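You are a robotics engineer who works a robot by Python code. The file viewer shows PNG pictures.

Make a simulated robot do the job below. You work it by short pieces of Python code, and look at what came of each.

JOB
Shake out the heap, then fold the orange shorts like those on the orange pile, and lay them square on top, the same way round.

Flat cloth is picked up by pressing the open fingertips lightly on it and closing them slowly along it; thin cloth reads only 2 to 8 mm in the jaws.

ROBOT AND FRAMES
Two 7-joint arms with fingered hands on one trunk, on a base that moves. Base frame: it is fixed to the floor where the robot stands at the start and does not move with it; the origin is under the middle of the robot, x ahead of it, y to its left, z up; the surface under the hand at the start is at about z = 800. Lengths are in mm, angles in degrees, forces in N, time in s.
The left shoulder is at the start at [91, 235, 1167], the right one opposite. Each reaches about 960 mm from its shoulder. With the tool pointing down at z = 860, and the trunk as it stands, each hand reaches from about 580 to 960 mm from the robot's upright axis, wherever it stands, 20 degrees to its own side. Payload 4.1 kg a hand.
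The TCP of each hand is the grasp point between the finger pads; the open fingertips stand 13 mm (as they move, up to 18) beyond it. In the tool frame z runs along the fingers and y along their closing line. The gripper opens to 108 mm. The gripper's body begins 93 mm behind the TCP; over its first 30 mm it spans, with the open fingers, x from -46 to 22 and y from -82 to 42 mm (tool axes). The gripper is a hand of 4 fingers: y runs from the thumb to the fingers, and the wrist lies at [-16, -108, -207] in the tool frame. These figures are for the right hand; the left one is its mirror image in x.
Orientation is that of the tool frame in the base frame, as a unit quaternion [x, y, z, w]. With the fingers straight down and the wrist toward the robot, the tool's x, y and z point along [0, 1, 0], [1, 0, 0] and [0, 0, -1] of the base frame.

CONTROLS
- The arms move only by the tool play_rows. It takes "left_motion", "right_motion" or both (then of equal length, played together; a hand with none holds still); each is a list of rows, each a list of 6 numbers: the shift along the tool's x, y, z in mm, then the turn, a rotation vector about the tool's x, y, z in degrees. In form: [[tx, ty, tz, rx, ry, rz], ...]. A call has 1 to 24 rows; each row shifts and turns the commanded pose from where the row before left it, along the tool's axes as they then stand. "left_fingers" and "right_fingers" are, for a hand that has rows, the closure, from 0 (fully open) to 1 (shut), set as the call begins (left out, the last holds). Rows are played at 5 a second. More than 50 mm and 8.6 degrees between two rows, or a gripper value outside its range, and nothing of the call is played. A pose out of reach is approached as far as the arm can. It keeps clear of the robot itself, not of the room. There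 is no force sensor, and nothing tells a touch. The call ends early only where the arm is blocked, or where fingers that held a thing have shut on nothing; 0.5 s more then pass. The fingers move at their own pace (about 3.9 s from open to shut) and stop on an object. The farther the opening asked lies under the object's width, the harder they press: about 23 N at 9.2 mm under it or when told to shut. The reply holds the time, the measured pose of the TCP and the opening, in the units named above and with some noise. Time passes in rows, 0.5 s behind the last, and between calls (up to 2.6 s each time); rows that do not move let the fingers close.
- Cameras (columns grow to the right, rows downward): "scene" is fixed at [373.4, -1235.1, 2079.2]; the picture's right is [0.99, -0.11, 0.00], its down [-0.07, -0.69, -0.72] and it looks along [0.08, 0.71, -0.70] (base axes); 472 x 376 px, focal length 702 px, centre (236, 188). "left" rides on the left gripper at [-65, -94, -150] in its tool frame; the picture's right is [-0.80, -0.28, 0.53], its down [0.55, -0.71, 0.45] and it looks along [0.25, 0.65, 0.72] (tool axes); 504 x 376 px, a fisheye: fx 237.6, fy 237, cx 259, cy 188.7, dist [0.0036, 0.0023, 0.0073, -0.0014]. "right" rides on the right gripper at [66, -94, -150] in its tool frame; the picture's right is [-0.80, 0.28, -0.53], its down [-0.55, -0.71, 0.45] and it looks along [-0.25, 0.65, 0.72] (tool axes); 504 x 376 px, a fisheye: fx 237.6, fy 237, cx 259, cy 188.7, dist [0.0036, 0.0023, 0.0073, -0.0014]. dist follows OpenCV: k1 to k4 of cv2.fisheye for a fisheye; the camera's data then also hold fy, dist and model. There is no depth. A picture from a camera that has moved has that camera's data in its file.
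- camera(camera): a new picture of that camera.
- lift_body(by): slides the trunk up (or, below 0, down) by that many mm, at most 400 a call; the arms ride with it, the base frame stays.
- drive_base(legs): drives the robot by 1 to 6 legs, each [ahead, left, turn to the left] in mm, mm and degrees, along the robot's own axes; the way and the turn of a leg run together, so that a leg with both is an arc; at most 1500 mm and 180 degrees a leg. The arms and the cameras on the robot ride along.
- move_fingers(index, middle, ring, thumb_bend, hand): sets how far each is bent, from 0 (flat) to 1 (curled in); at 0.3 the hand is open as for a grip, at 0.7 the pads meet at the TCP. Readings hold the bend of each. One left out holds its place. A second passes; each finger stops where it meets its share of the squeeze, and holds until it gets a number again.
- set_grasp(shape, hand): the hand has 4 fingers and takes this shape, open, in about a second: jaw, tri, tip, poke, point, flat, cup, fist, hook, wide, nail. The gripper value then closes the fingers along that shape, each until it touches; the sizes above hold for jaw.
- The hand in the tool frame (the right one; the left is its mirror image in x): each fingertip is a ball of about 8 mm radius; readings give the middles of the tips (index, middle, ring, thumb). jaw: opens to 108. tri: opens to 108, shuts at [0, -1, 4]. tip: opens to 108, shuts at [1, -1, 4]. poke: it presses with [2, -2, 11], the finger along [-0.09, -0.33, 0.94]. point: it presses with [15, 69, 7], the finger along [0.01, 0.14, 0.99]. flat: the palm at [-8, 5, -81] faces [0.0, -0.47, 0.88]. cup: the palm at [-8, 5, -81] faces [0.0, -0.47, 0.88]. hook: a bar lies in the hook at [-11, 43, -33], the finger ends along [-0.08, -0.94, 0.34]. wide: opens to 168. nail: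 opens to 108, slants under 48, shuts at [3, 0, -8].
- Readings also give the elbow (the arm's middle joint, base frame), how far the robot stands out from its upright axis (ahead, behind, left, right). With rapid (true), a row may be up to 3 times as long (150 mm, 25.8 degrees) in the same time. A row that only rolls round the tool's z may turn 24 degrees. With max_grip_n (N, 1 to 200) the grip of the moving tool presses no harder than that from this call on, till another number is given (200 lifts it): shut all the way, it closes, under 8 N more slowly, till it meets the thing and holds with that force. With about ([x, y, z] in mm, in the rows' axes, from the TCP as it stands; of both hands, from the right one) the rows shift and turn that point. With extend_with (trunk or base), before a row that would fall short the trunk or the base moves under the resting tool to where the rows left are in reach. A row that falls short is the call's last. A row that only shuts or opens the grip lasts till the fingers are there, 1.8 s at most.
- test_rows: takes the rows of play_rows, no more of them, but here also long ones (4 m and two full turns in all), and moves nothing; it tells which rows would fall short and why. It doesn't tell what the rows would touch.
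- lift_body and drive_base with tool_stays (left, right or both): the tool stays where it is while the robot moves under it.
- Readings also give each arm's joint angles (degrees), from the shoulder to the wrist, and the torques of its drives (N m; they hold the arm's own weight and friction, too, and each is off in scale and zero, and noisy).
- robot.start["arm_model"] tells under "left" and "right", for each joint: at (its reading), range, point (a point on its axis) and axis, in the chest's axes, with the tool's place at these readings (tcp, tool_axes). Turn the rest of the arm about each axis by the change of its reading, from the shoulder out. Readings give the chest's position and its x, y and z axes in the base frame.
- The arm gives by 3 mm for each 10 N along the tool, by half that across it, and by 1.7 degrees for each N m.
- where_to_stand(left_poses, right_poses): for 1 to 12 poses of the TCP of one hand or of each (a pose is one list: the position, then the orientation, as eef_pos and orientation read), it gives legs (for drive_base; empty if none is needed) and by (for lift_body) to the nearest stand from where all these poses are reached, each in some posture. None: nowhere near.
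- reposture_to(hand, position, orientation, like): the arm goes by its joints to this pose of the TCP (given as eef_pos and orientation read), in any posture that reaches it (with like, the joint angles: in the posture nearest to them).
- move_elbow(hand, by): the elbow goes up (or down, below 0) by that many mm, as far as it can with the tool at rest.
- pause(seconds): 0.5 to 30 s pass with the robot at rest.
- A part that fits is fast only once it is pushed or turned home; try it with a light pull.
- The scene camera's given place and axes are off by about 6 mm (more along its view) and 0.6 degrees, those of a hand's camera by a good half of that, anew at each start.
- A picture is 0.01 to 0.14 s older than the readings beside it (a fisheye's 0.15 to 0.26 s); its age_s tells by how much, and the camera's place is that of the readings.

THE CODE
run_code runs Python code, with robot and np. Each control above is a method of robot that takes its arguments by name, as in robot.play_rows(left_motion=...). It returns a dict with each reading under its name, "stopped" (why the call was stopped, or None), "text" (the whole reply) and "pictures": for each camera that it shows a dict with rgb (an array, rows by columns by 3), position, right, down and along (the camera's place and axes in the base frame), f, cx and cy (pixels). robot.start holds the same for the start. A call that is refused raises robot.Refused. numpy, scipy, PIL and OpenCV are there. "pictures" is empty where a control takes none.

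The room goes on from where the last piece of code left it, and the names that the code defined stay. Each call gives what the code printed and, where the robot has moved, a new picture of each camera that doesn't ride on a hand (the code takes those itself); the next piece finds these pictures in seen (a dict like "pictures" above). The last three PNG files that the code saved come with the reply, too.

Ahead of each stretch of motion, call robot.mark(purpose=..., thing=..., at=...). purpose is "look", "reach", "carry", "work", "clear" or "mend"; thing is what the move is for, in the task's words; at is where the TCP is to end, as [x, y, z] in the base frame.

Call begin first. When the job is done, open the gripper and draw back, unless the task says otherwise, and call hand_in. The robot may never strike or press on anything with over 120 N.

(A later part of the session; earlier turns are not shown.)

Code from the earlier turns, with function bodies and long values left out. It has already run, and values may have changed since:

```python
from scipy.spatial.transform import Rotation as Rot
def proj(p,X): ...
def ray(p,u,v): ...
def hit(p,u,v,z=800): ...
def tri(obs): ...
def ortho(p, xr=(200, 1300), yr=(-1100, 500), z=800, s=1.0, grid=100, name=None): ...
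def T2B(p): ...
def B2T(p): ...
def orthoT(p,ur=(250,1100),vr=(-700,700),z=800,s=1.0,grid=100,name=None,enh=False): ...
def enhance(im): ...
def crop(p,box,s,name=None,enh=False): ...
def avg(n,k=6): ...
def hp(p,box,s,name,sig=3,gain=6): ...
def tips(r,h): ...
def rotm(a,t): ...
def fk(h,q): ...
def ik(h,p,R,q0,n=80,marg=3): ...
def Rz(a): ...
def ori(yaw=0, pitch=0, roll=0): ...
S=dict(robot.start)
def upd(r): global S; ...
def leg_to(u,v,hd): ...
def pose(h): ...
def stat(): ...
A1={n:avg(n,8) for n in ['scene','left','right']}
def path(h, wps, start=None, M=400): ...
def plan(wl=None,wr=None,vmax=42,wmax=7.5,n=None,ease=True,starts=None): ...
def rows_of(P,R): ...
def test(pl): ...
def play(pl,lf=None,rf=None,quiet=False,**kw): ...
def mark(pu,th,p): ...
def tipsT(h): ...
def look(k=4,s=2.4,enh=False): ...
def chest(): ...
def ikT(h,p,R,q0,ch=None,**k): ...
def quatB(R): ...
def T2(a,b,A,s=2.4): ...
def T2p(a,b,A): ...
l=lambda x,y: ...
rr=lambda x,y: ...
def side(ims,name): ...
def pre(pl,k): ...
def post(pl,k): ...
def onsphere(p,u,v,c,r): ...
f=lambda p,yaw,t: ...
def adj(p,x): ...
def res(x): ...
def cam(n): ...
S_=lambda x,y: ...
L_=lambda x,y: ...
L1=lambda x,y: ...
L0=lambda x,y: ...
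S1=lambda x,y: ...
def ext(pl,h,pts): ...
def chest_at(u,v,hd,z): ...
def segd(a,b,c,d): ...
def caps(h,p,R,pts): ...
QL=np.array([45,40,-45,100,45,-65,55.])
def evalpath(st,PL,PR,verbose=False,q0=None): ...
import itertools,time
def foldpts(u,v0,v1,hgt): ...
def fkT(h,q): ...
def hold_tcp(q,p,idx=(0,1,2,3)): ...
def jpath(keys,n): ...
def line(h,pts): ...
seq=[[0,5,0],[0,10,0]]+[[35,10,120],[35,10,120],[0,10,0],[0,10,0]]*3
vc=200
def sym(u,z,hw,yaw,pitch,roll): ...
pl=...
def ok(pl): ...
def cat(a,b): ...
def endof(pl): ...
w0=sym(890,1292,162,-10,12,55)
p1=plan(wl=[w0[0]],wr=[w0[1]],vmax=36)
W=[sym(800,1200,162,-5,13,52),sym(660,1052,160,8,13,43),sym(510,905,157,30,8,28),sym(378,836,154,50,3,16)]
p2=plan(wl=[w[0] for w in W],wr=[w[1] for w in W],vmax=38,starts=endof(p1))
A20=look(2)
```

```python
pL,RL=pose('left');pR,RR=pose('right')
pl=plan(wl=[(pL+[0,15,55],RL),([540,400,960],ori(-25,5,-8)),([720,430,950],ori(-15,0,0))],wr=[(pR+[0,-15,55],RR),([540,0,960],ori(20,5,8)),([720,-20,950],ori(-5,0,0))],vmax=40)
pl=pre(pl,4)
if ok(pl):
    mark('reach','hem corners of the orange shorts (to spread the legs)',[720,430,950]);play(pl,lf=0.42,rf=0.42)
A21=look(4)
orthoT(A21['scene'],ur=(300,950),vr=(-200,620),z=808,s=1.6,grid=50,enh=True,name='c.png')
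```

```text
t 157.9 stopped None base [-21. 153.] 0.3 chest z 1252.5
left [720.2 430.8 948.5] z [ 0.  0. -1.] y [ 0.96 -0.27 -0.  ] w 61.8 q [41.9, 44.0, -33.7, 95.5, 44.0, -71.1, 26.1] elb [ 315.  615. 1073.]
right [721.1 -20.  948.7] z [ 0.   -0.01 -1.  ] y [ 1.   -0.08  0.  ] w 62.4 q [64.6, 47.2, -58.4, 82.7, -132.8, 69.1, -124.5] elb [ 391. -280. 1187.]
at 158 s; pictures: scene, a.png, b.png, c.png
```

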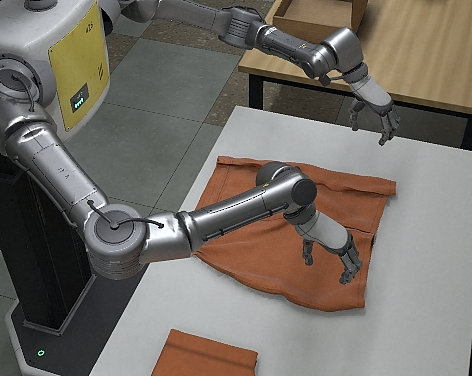

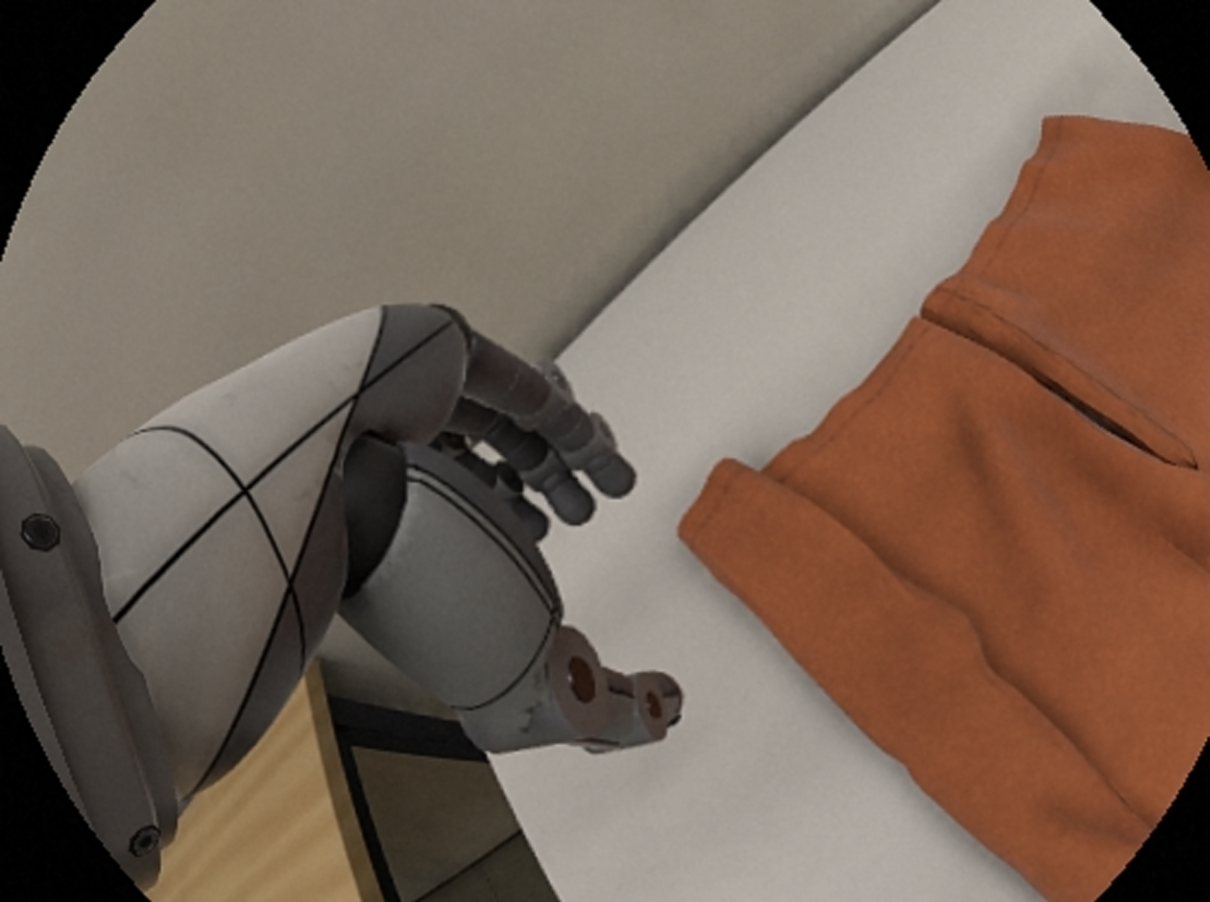

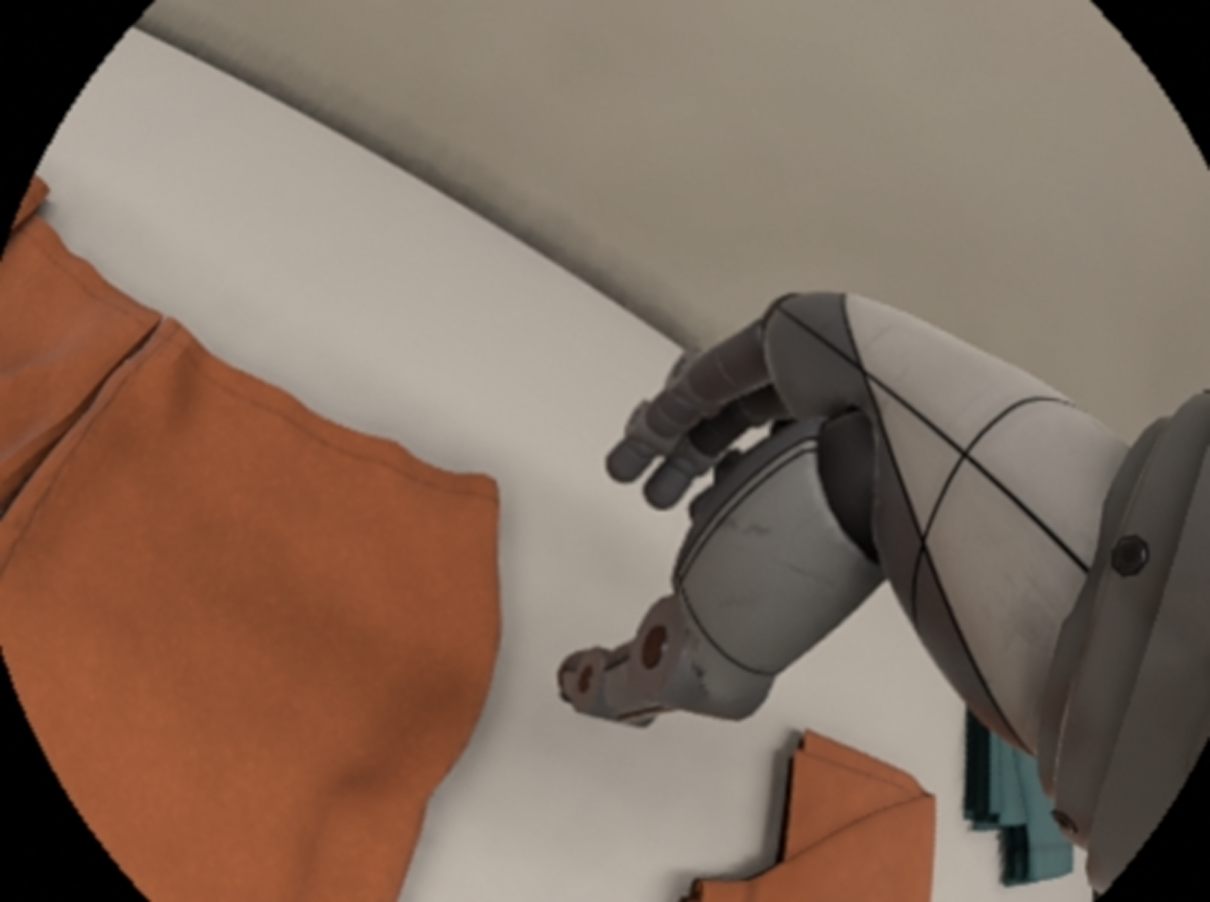

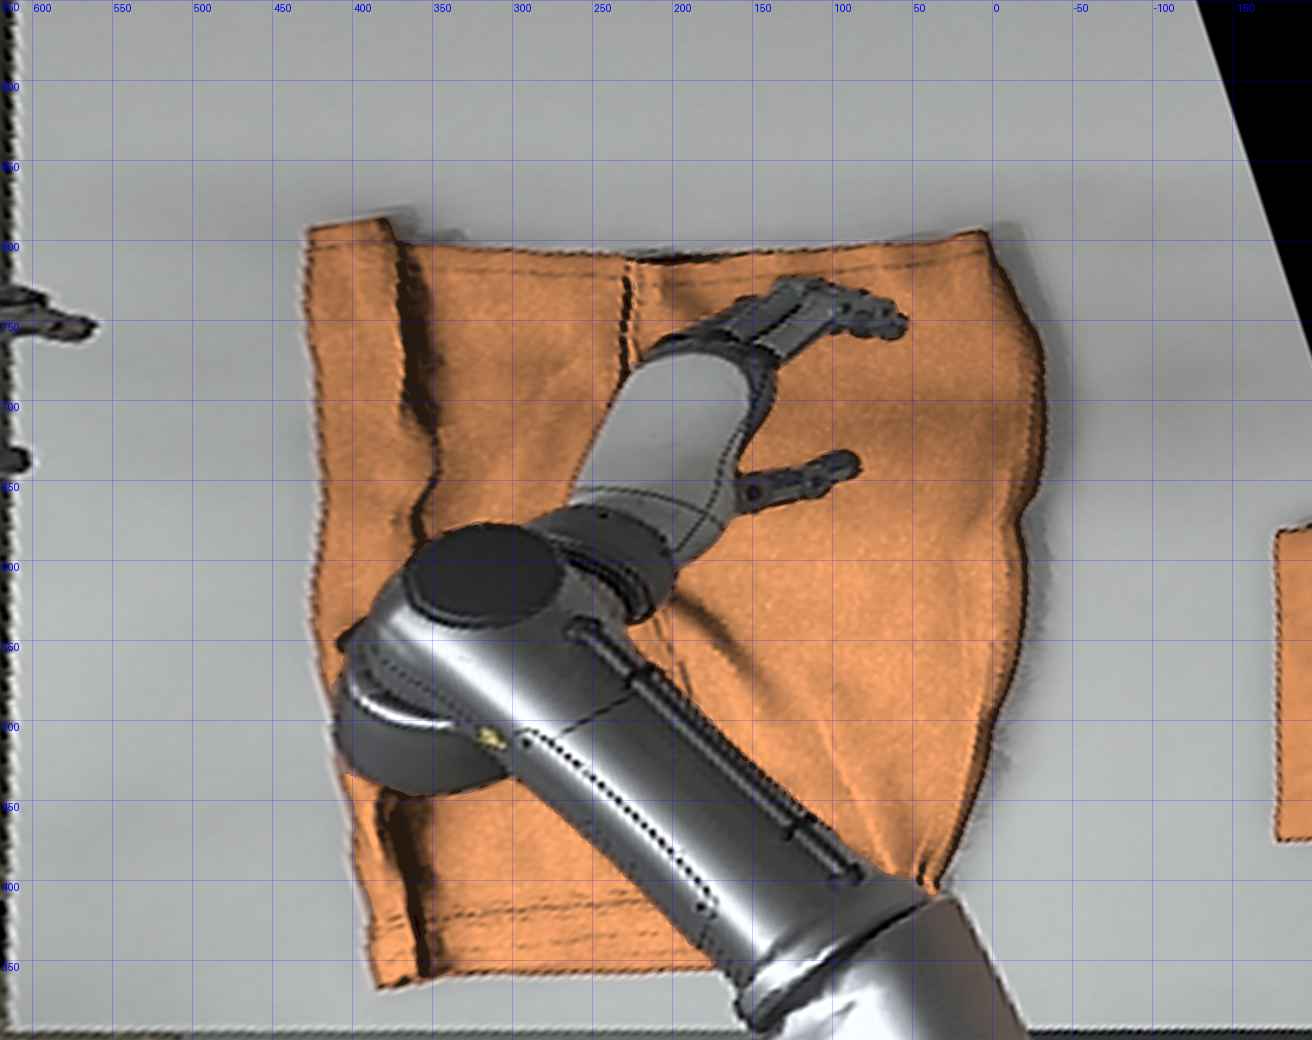

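```python
A21={n:avg(n,12) for n in ['left','right','scene']}
orthoT(A21['left'],ur=(520,850),vr=(150,480),z=812,s=3.4,grid=20,enh=True,name='a.png')
orthoT(A21['right'],ur=(520,850),vr=(-80,280),z=812,s=3.4,grid=20,enh=True,name='b.png')
crop(A21['scene'],(200,145,410,325),7,'c.png',True)
for nm,o in [('L corner in',[(A21['left'],727/2.4-.5,458/2.4-.5),(A21['right'],47/2.4-.5,190/2.4-.5),(A21['scene'],395.5,195)]),('L corner out',[(A21['left'],679/2.4-.5,535/2.4-.5),(A21['scene'],395.5,181.5)]),('R corner',[(A21['left'],1044/2.4-.5,118/2.4-.5),(A21['right'],496/2.4-.5,480/2.4-.5),(A21['scene'],363.5,307)])]:
    X,e=tri(o);print(nm,B2T(X).round(),np.round(e,1))
```

```text
L corner in [816. 373. 818.] [1.4 4.1 4.9]
L corner out [809. 427. 809.] [1.2 1.2]
R corner [808.   1. 819.] [2.3 5.3 4.3]
at 158 s; pictures: a.png, b.png, c.png
```

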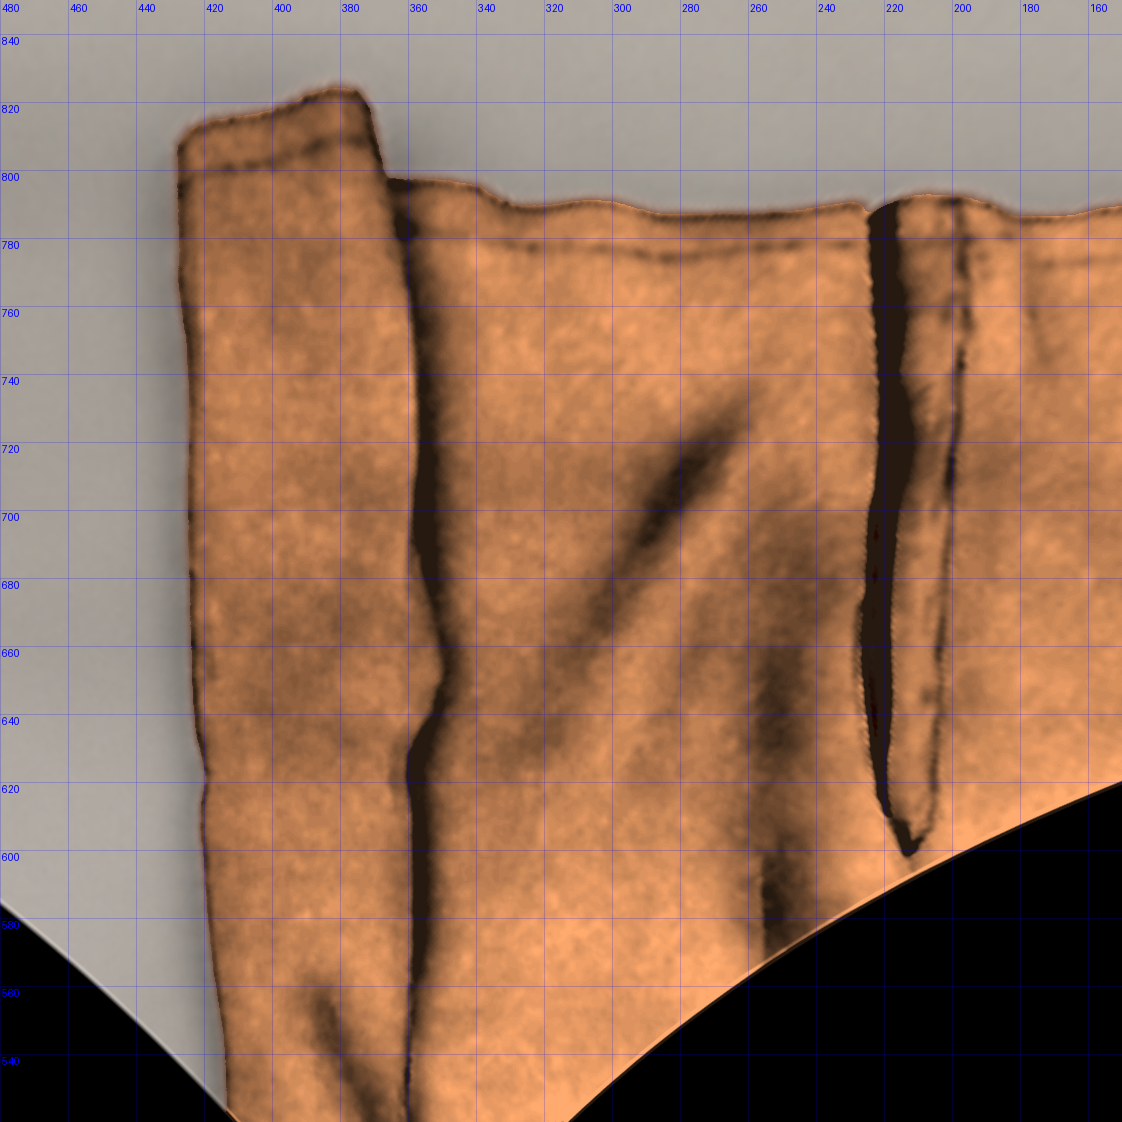

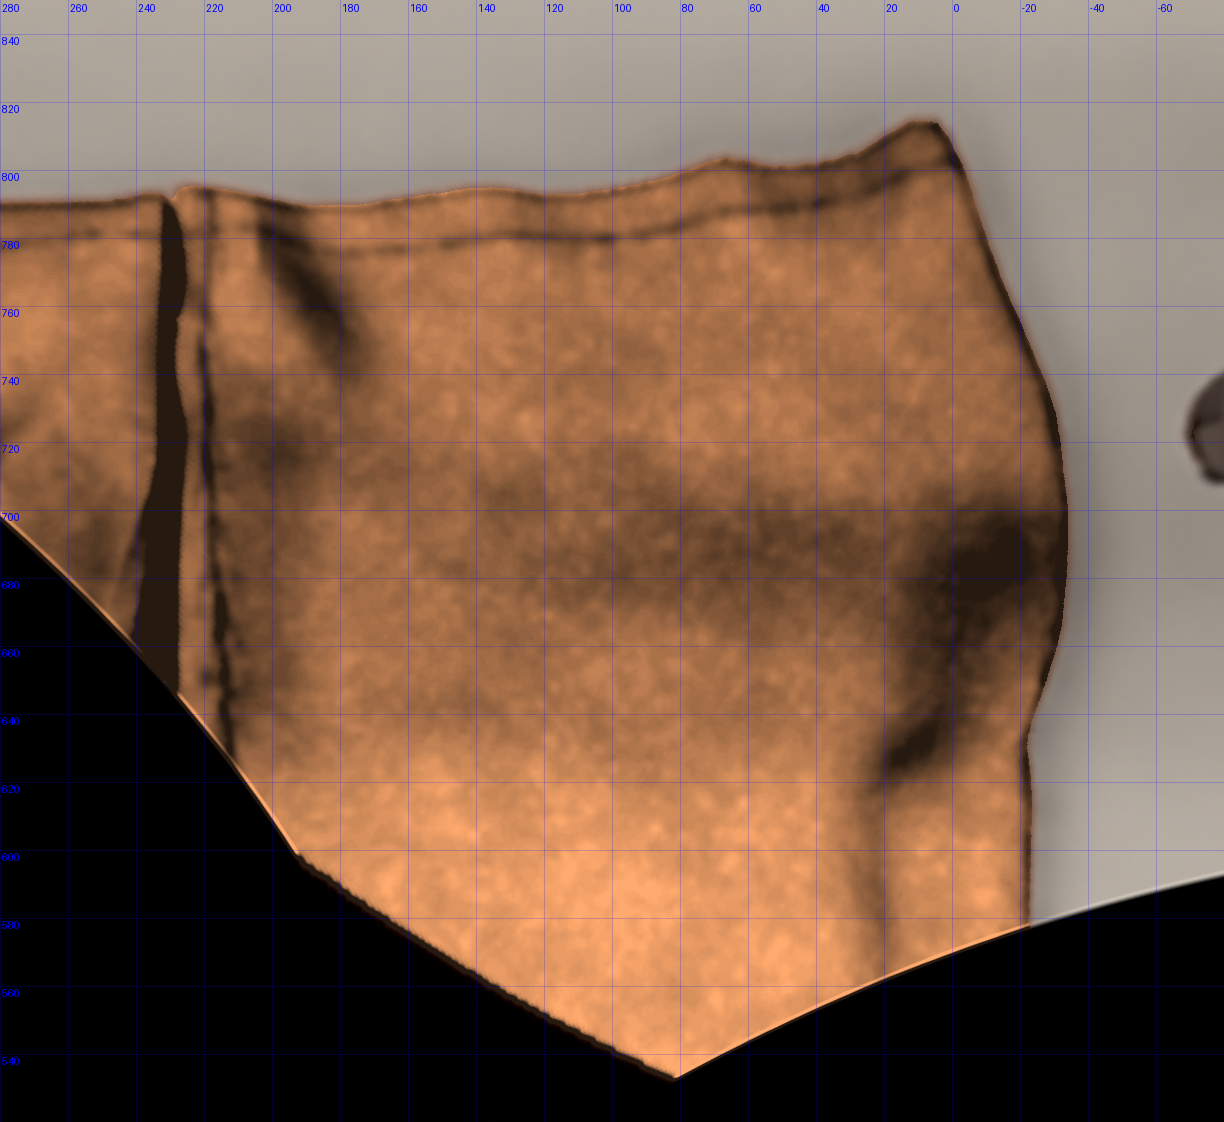

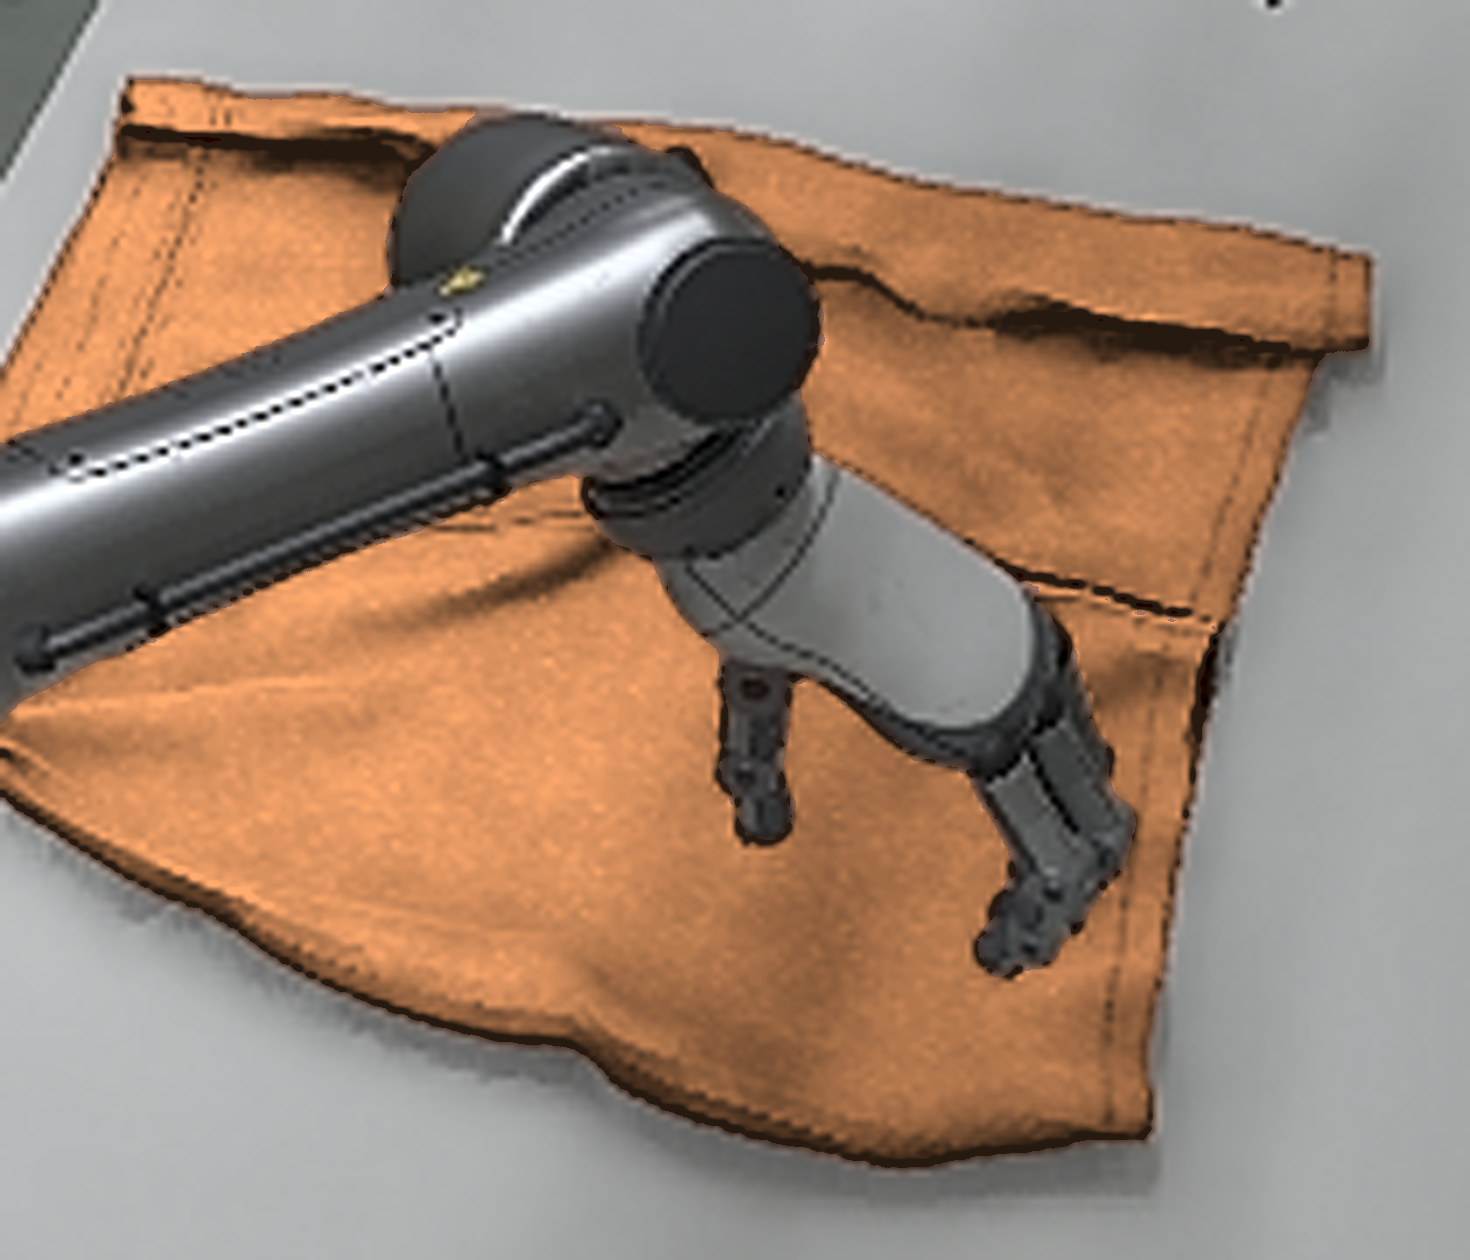

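```python
QRf=np.array(S['right_joint angles']);QLc=np.array(S['left_joint angles'])
out=[];t0=time.time()
for bu,bv,hd,z in itertools.product((0,40,80),(240,300,360,420),(-10,-20,-30),(1252,1320)):
    st=(bu,bv,hd,z)
    L=[([812,380,814],ori(-45)),([795,480,830],ori(-45)),([795,200,1010],ori(-45,10)),([795,-80,835],ori(-45,20,-10))]
    R=[([795,15,814],ori(-30)),([378,358,814],ori(50+hd/2)),([378,200,930],ori(50+hd/2)),([378,42,835],ori(50+hd/2))]
    r1=evalpath(st,[L[0],L[1]],[R[0],([790,-85,830],ori(-30))],q0={'left':QLc,'right':QL})
    r2=evalpath(st,L[1:],R[1:],q0={'left':QLc,'right':QL})
    r3=evalpath(st,[None]*3,R[1:],q0={'left':QLc,'right':np.array([60,50,-80,110,-130,50,-130.])})
    out.append((max(r1[0],r2[0])+max(0,45-r2[1]),st,r1,r2,r3))
out.sort(key=lambda x:x[0])
for o in out[:12]:print(o[1],*[tuple(float(x) for x in r) for r in o[2:]])
print(time.time()-t0)
```

```text
(0, 240, -20, 1252) (2.2, 183.0) (0.0, 38.0) (0.3, 38.0)
(0, 300, -20, 1252) (0.6, 196.0) (10.2, 51.0) (0.4, 51.0)
(40, 300, -20, 1320) (0.0, 177.0) (11.6, 39.0) (0.9, 39.0)
(80, 360, -30, 1320) (0.2, 174.0) (5.8, 30.0) (7.6, 29.0)
(0, 240, -10, 1252) (0.0, 201.0) (21.8, 59.0) (0.4, 59.0)
(40, 240, -20, 1320) (0.0, 173.0) (0.1, 19.0) (0.6, 19.0)
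(0, 240, -20, 1320) (31.0, 179.0) (7.5, 56.0) (0.5, 56.0)
(40, 420, -30, 1252) (31.3, 201.0) (33.2, 47.0) (0.4, 47.0)
(80, 420, -30, 1320) (16.3, 182.0) (34.3, 49.0) (0.9, 50.0)
(40, 360, -30, 1252) (13.1, 188.0) (17.6, 26.0) (0.5, 26.0)
(40, 240, -10, 1320) (0.0, 177.0) (19.0, 24.0) (0.8, 24.0)
(0, 300, -20, 1320) (32.4, 196.0) (42.0, 77.0) (0.7, 77.0)
7.472298622131348
at 158 s; pictures: none, as the robot has not moved
```

```python
stat()
A22=look(3)
```

```text
t 157.9 stopped None base [-21. 153.] 0.3 chest z 1252.5
left [720.2 430.8 948.5] z [ 0.  0. -1.] y [ 0.96 -0.27 -0.  ] w 61.8 q [41.9, 44.0, -33.7, 95.5, 44.0, -71.1, 26.1] elb [ 315.  615. 1073.]
right [721.1 -20.  948.7] z [ 0.   -0.01 -1.  ] y [ 1.   -0.08  0.  ] w 62.4 q [64.6, 47.2, -58.4, 82.7, -132.8, 69.1, -124.5] elb [ 391. -280. 1187.]
at 158 s; pictures: a.png, b.png, c.png
```

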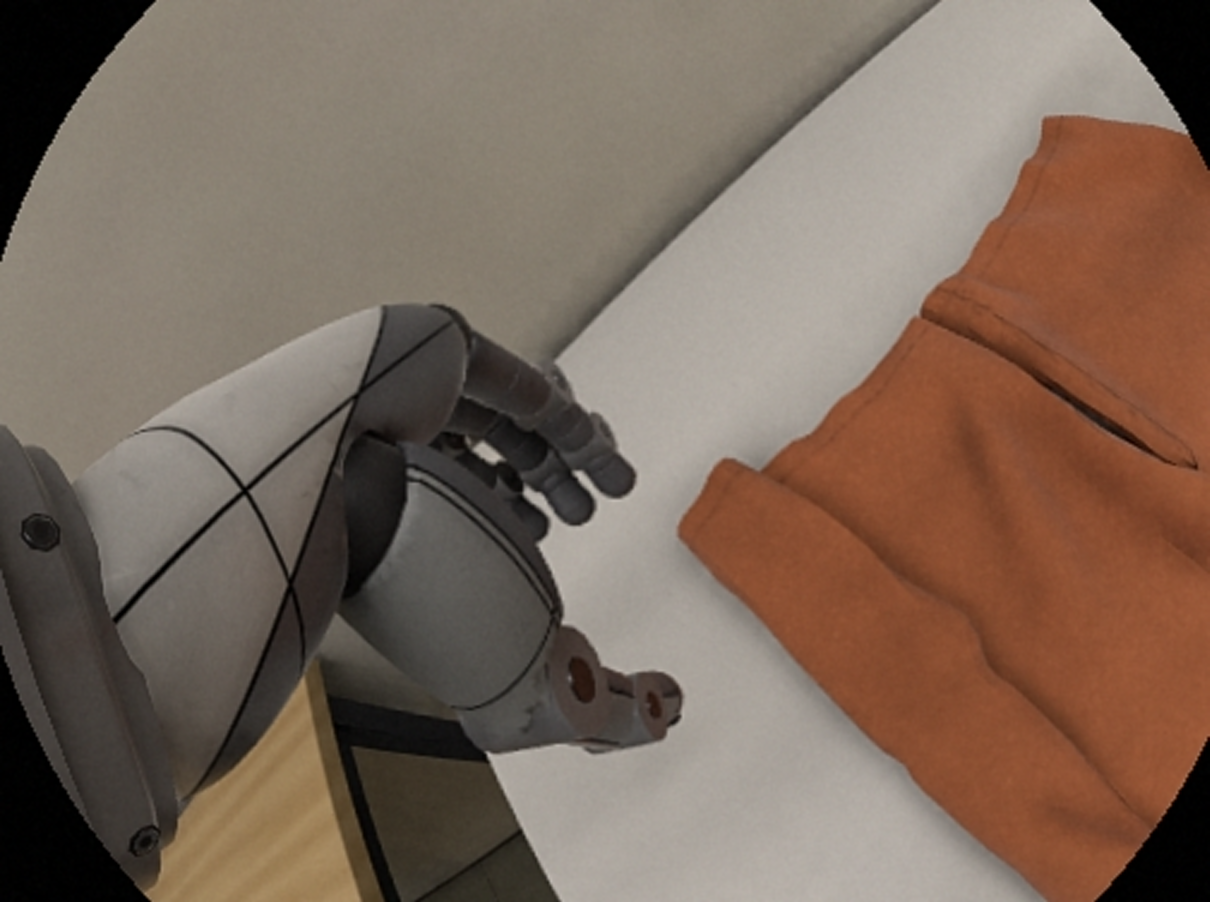

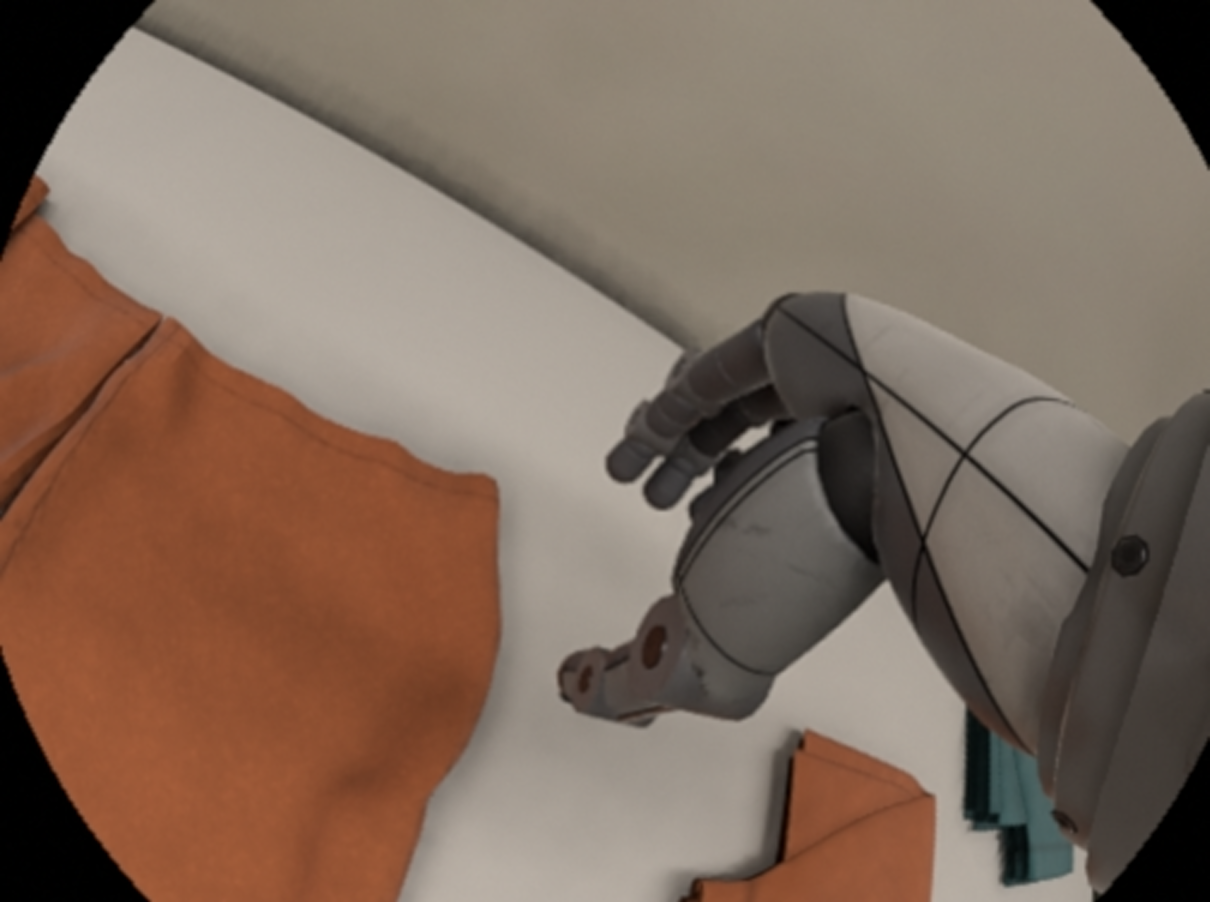

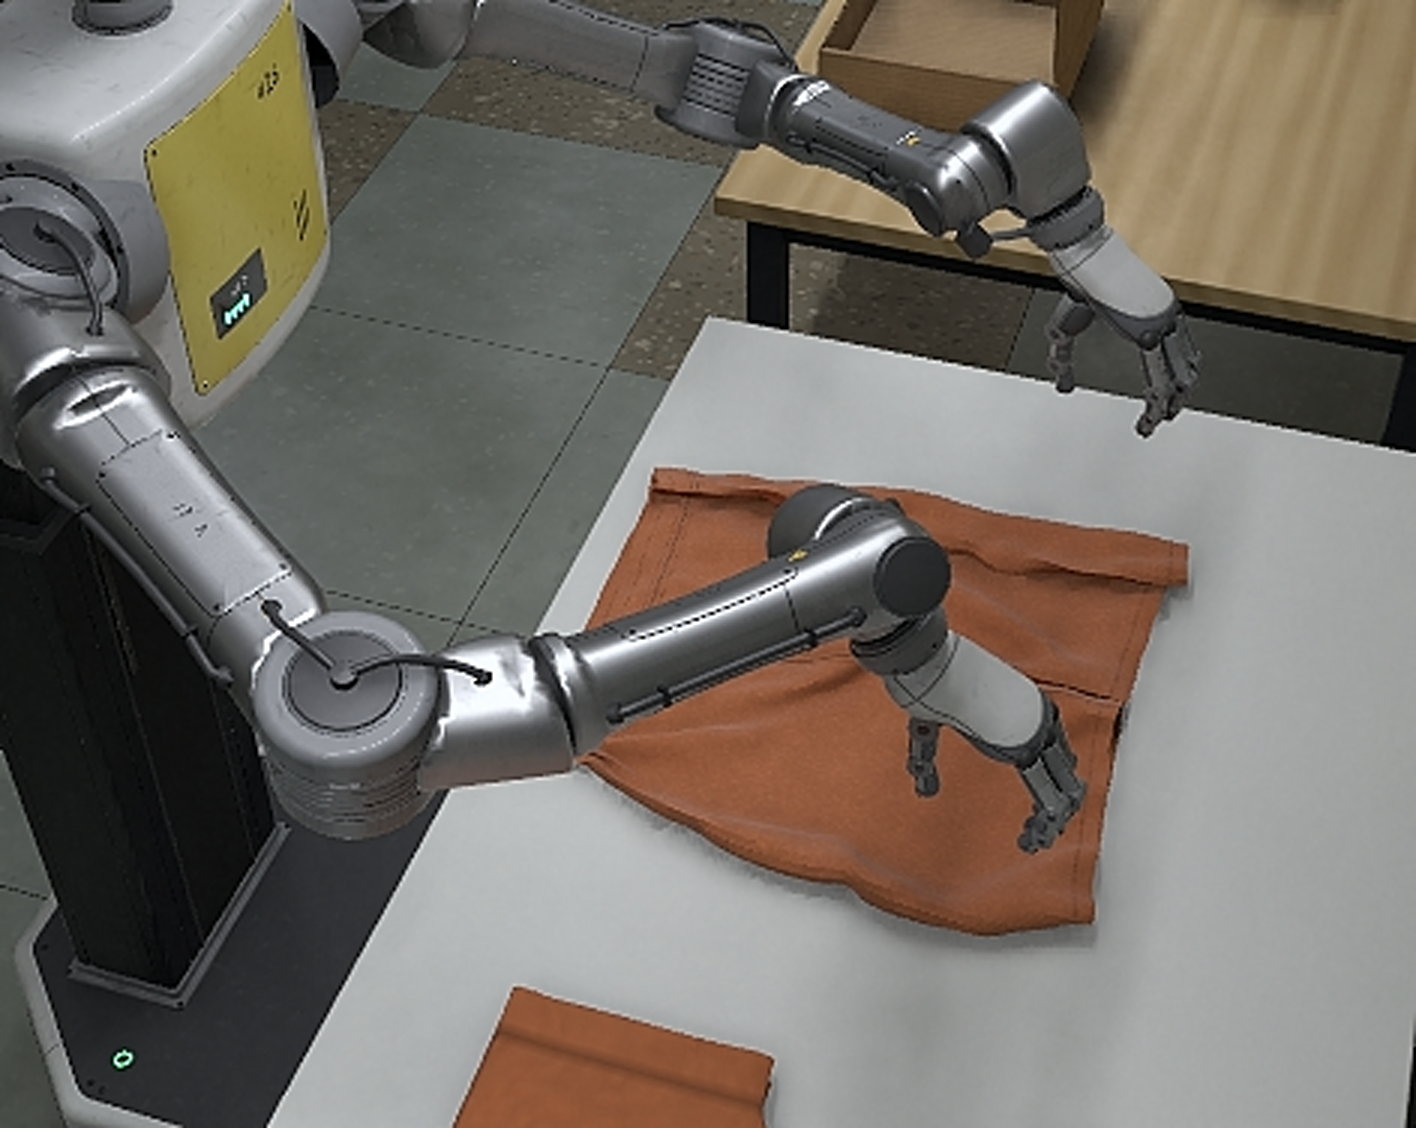

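```python
a=orthoT(A22['scene'],(300,900),(-300,560),812,1.3,name='a.png')
b=orthoT(A1['right'],(380,800),(-520,-130),830,2.2,grid=50,name='b.png',enh=True)
crop(A1['right'],(0,0,504,376),2.4,'c.png',True)
print(QL)
print(robot.start['arm_model']['right'])
```

```text
[ 45.  40. -45. 100.  45. -65.  55.]
{'at': [-5.2, 146.61, -33.12, 124.15, 23.02, 5.27, 110.42], 'range': [[-66.0, 170.0], [-23.0, 147.0], [-147.0, 147.0], [2.0, 144.0], [-164.0, 164.0], [-115.0, 115.0], [-172.0, 172.0]], 'point': [[66.0, -164.6, 0.7], [64.1, -238.2, 0.8], [70.4, -301.4, 96.5], [110.2, -464.0, 308.2], [192.1, -496.0, 241.8], [381.9, -493.0, 105.4], [415.3, -493.0, 61.7]], 'axis': [[-0.001, -0.9551, 0.2964], [-0.9962, 0.0269, 0.0832], [0.0547, -0.5504, 0.8331], [0.6014, 0.6842, 0.4125], [0.6289, -0.087, -0.7726], [0.7462, 0.3465, 0.5684], [0.6062, -0.0009, -0.7953]], 'slides': [False, False, False, False, False, False, False], 'tcp': [491.3, -476.9, -100.9], 'tool_axes': [[0.0025, 1.0, 0.0008], [1.0, -0.0025, 0.0055], [0.0055, 0.0008, -1.0]]}
at 158 s; pictures: a.png, b.png, c.png
```

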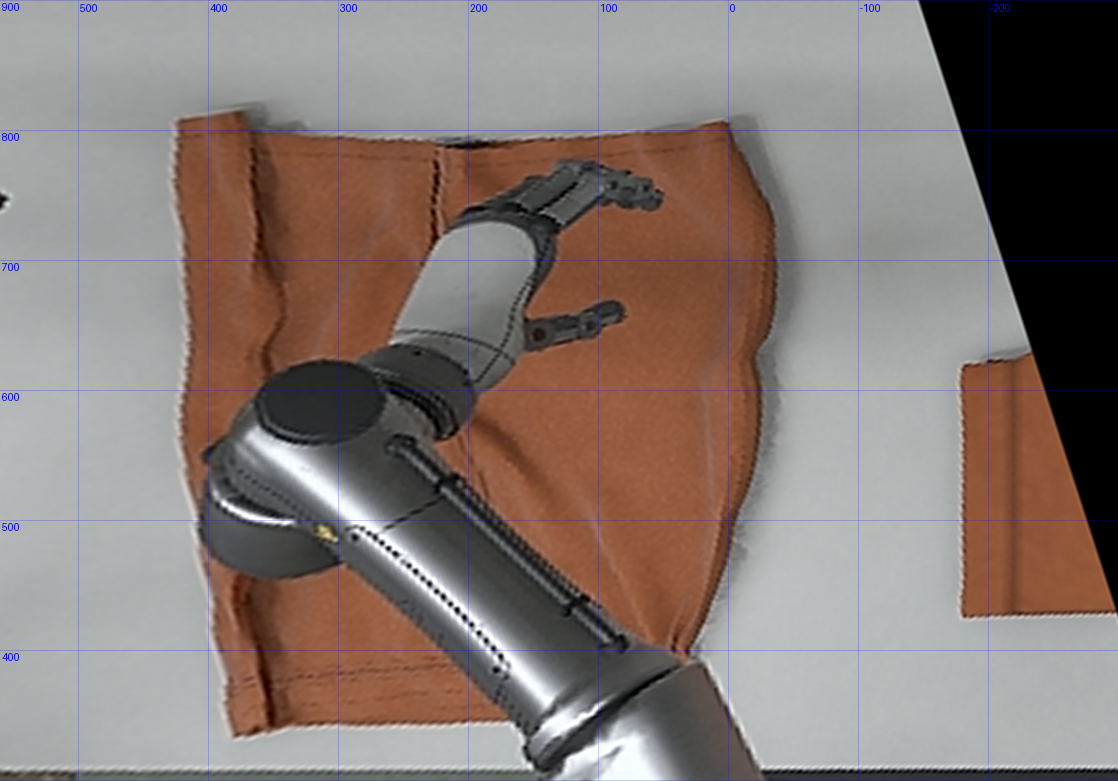

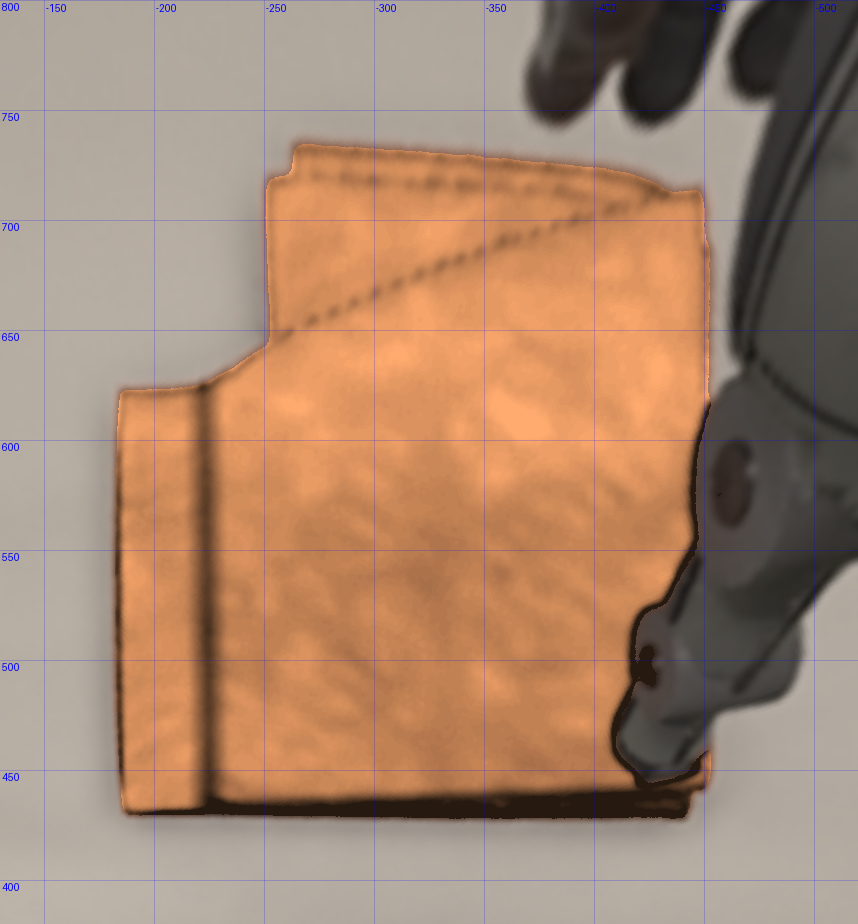

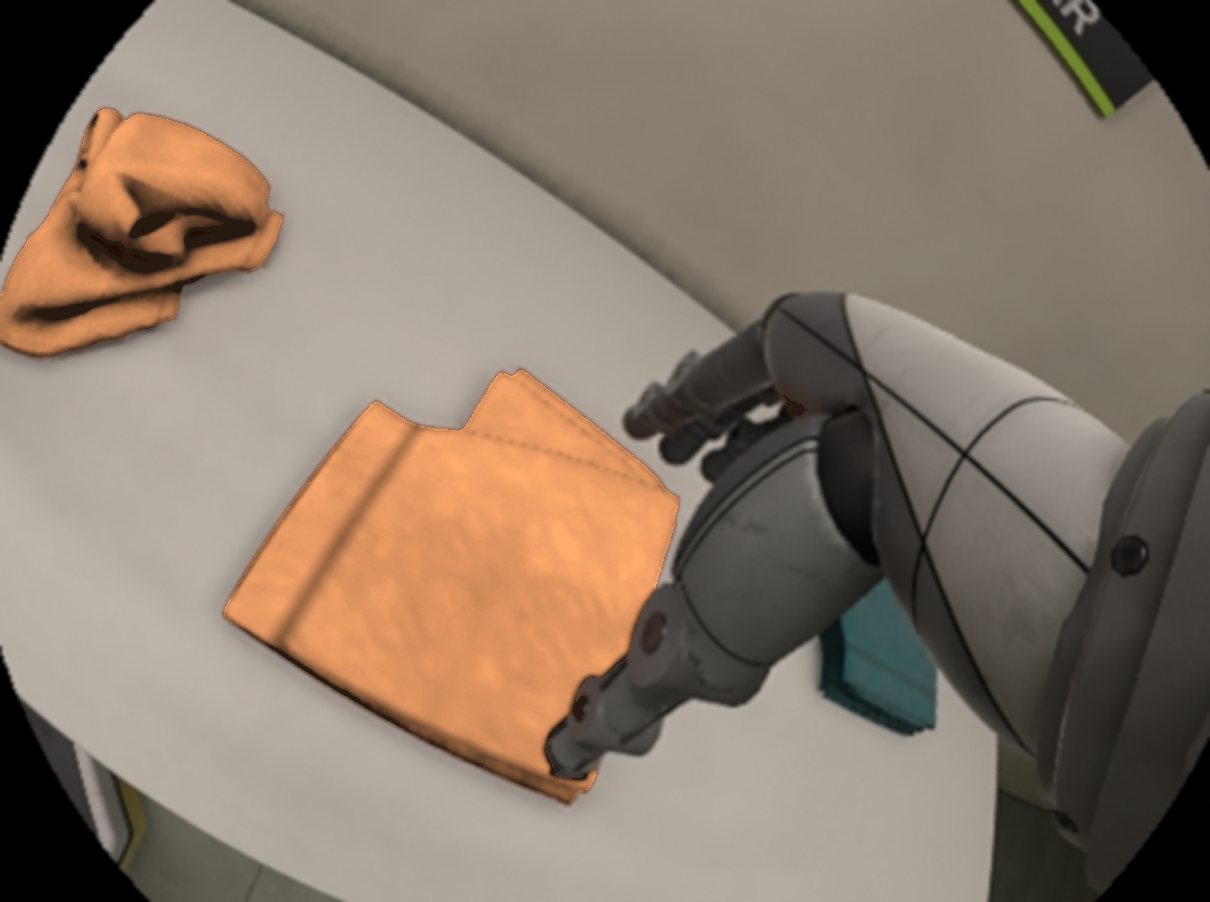

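```python
qn={h:np.array(S[h+'_joint angles']) for h in('left','right')}
PL=[((720,431,948),ori(-15)),((812,380,870),ori(-45)),((812,380,814),ori(-45)),((810,440,900),ori(-45)),((795,500,830),ori(-45)),((795,500,830),ori(-45)),((795,500,830),ori(-45)),((795,215,1010),ori(-45,15)),((795,-70,835),ori(-45,20))]
PR=[((721,-20,948),ori(-5)),((795,15,870),ori(-30)),((795,15,814),ori(-30)),((795,-40,900),ori(-30)),((790,-80,814),ori(-30)),((550,150,930),ori(15)),((372,380,814),ori(45)),((372,215,930),ori(45)),((372,50,835),ori(45))]
for st in[(0,240,-20,1252),(10,250,-18,1252),(0,270,-20,1252)]:
    print(st,evalpath(st,PL,PR,st==(0,240,-20,1252),qn))
print(leg_to(0,250,-20))
```

```text
left [720 431 948] [ 20.  67. -27. 116.  41. -68.  50.] 0.0
right [721 -20 948] [  90.   29.  -97.   61. -103.   41. -132.] 0.0
left [812 380 870] [ 36.  58. -40.  86.  66. -50.   2.] 0.0
right [795  15 870] [  82.   -2.  -83.   10. -113.   49. -130.] 0.0
left [812 380 814] [ 35.  53. -41.  80.  65. -45.  -2.] 0.0
right [795  15 814] [  75.   -5.  -34.    6. -161.   44. -133.] 19.4
left [810 440 900] [ 34.  65. -37.  87.  74. -51.  -4.] 0.0
right [795 -40 900] [  84.    9.  -89.   22. -108.   50. -129.] 0.0
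left [795 500 830] [ 27.  64. -35.  82.  78. -45. -15.] 0.0
right [790 -80 814] [  73.    2.  -34.    5. -157.   41. -143.] 6.7
left [795 500 830] [ 27.  64. -34.  82.  78. -45. -15.] 0.0
right [550 150 930] [  92.   28.  -94.   99. -126.   51. -107.] 0.0
left [795 500 830] [ 26.  63. -33.  82.  78. -46. -15.] 0.0
right [372 380 814] [  86.   -4. -100.   97. -143.   52. -102.] 0.3
left [ 795  215 1010] [ 43.  51. -38. 101.  47. -54.  25.] 0.0
right [372 215 930] [  83.   28.  -88.  124. -134.   57. -119.] 0.0
left [795 -70 835] [ 54.   9. -54.  47.  18. -26.  39.] 0.0
right [372  50 835] [  71.   51.  -97.  121. -139.   35. -138.] 0.2
(0, 240, -20, 1252) (np.float64(19.4), 34)
(10, 250, -18, 1252) (np.float64(0.3), 33)
(0, 270, -20, 1252) (np.float64(15.9), 44)
[4.109876103652202, 99.23014150429127, -20.3]
at 158 s; pictures: none, as the robot has not moved
```

```python
def ev2(st):
    ch=chest_at(*st);q=dict(qn);mn=999
    for a,b in zip(PL,PR):
        for h,w in(('left',a),('right',b)):
            q[h],e,pts=ikT(h,w[0],w[1],q[h],ch,n=45);mn=min(mn,q[h][3])
    return round(mn)
for st in[(25,250,-18,1252),(25,280,-18,1252),(35,270,-20,1252),(20,260,-12,1252),(10,280,-12,1252),(20,270,-16,1220),(40,300,-20,1252),(0,270,-16,1200)]:
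    print(st,evalpath(st,PL,PR,False,qn),ev2(st))
print(evalpath((-21,153,0.3,1252),PL[:5],PR[:5],True,qn))
```

```text
(25, 250, -18, 1252) (np.float64(0.3), 18) 25
(25, 280, -18, 1252) (np.float64(0.4), 28) 27
(35, 270, -20, 1252) (np.float64(0.4), 11) 27
(20, 260, -12, 1252) (np.float64(0.4), 37) 27
(10, 280, -12, 1252) (np.float64(13.0), 48) 14
(20, 270, -16, 1220) (np.float64(0.3), 9) 35
(40, 300, -20, 1252) (np.float64(0.5), 17) 30
(0, 270, -16, 1200) (np.float64(0.2), 16) 27
left [720 431 948] [ 44.  48. -41.  95.  47. -67.  30.] 0.0
right [721 -20 948] [  85.   49.  -94.   80. -117.   51. -111.] 0.0
left [812 380 870] [ 60.  30. -45.  49.  77. -55. -29.] 0.0
right [795  15 870] [  83.   26.  -99.   45. -113.   56.  -99.] 0.0
left [812 380 814] [ 61.  24. -43.  34.  79. -51. -40.] 0.0
right [795  15 814] [  78.   21. -100.   36. -113.   51. -100.] 0.0
left [810 440 900] [ 60.  35. -41.  49.  79. -60. -34.] 0.0
right [795 -40 900] [  84.   34.  -99.   51. -112.   56. -101.] 0.0
left [795 500 830] [ 59.  32. -35.  32.  83. -58. -52.] 0.0
right [790 -80 814] [  76.   32. -100.   44. -114.   48. -102.] 0.0
(np.float64(0.0), 227)
at 158 s; pictures: none, as the robot has not moved
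```

```python
mark('reach','hem corners of the orange shorts',(808,383,814))
pl=plan([((806,385,880),ori(-42)),((808,383,845),ori(-45))],[((787,12,880),ori(-28)),((790,14,845),ori(-30))])
if ok(pl):
    play(pl)
    A23=look(3)
    for h in('left','right'):print(h,tipsT(h).round())
```

```text
t 160.3 stopped None base [-21. 153.] 0.3 chest z 1252.5
left [807.7 383.9 846.3] z [-0.  0. -1.] y [ 0.71 -0.7  -0.  ] w 61.8 q [56.9, 28.6, -39.0, 49.2, 71.4, -56.0, -30.2] elb [ 398.  502. 1101.]
right [788.4  13.2 846.2] z [-0.  0. -1.] y [ 0.87 -0.5  -0.01] w 62.4 q [66.8, 26.2, -61.4, 50.6, -144.4, 69.3, -106.5] elb [ 430. -150. 1145.]
left [[829. 350. 841.]
 [843. 364. 842.]
 [854. 376. 847.]
 [783. 415. 843.]]
right [[826.   1. 841.]
 [818. -14. 841.]
 [808. -30. 846.]
 [751.  29. 844.]]
at 160 s; pictures: scene, a.png, b.png, c.png
```

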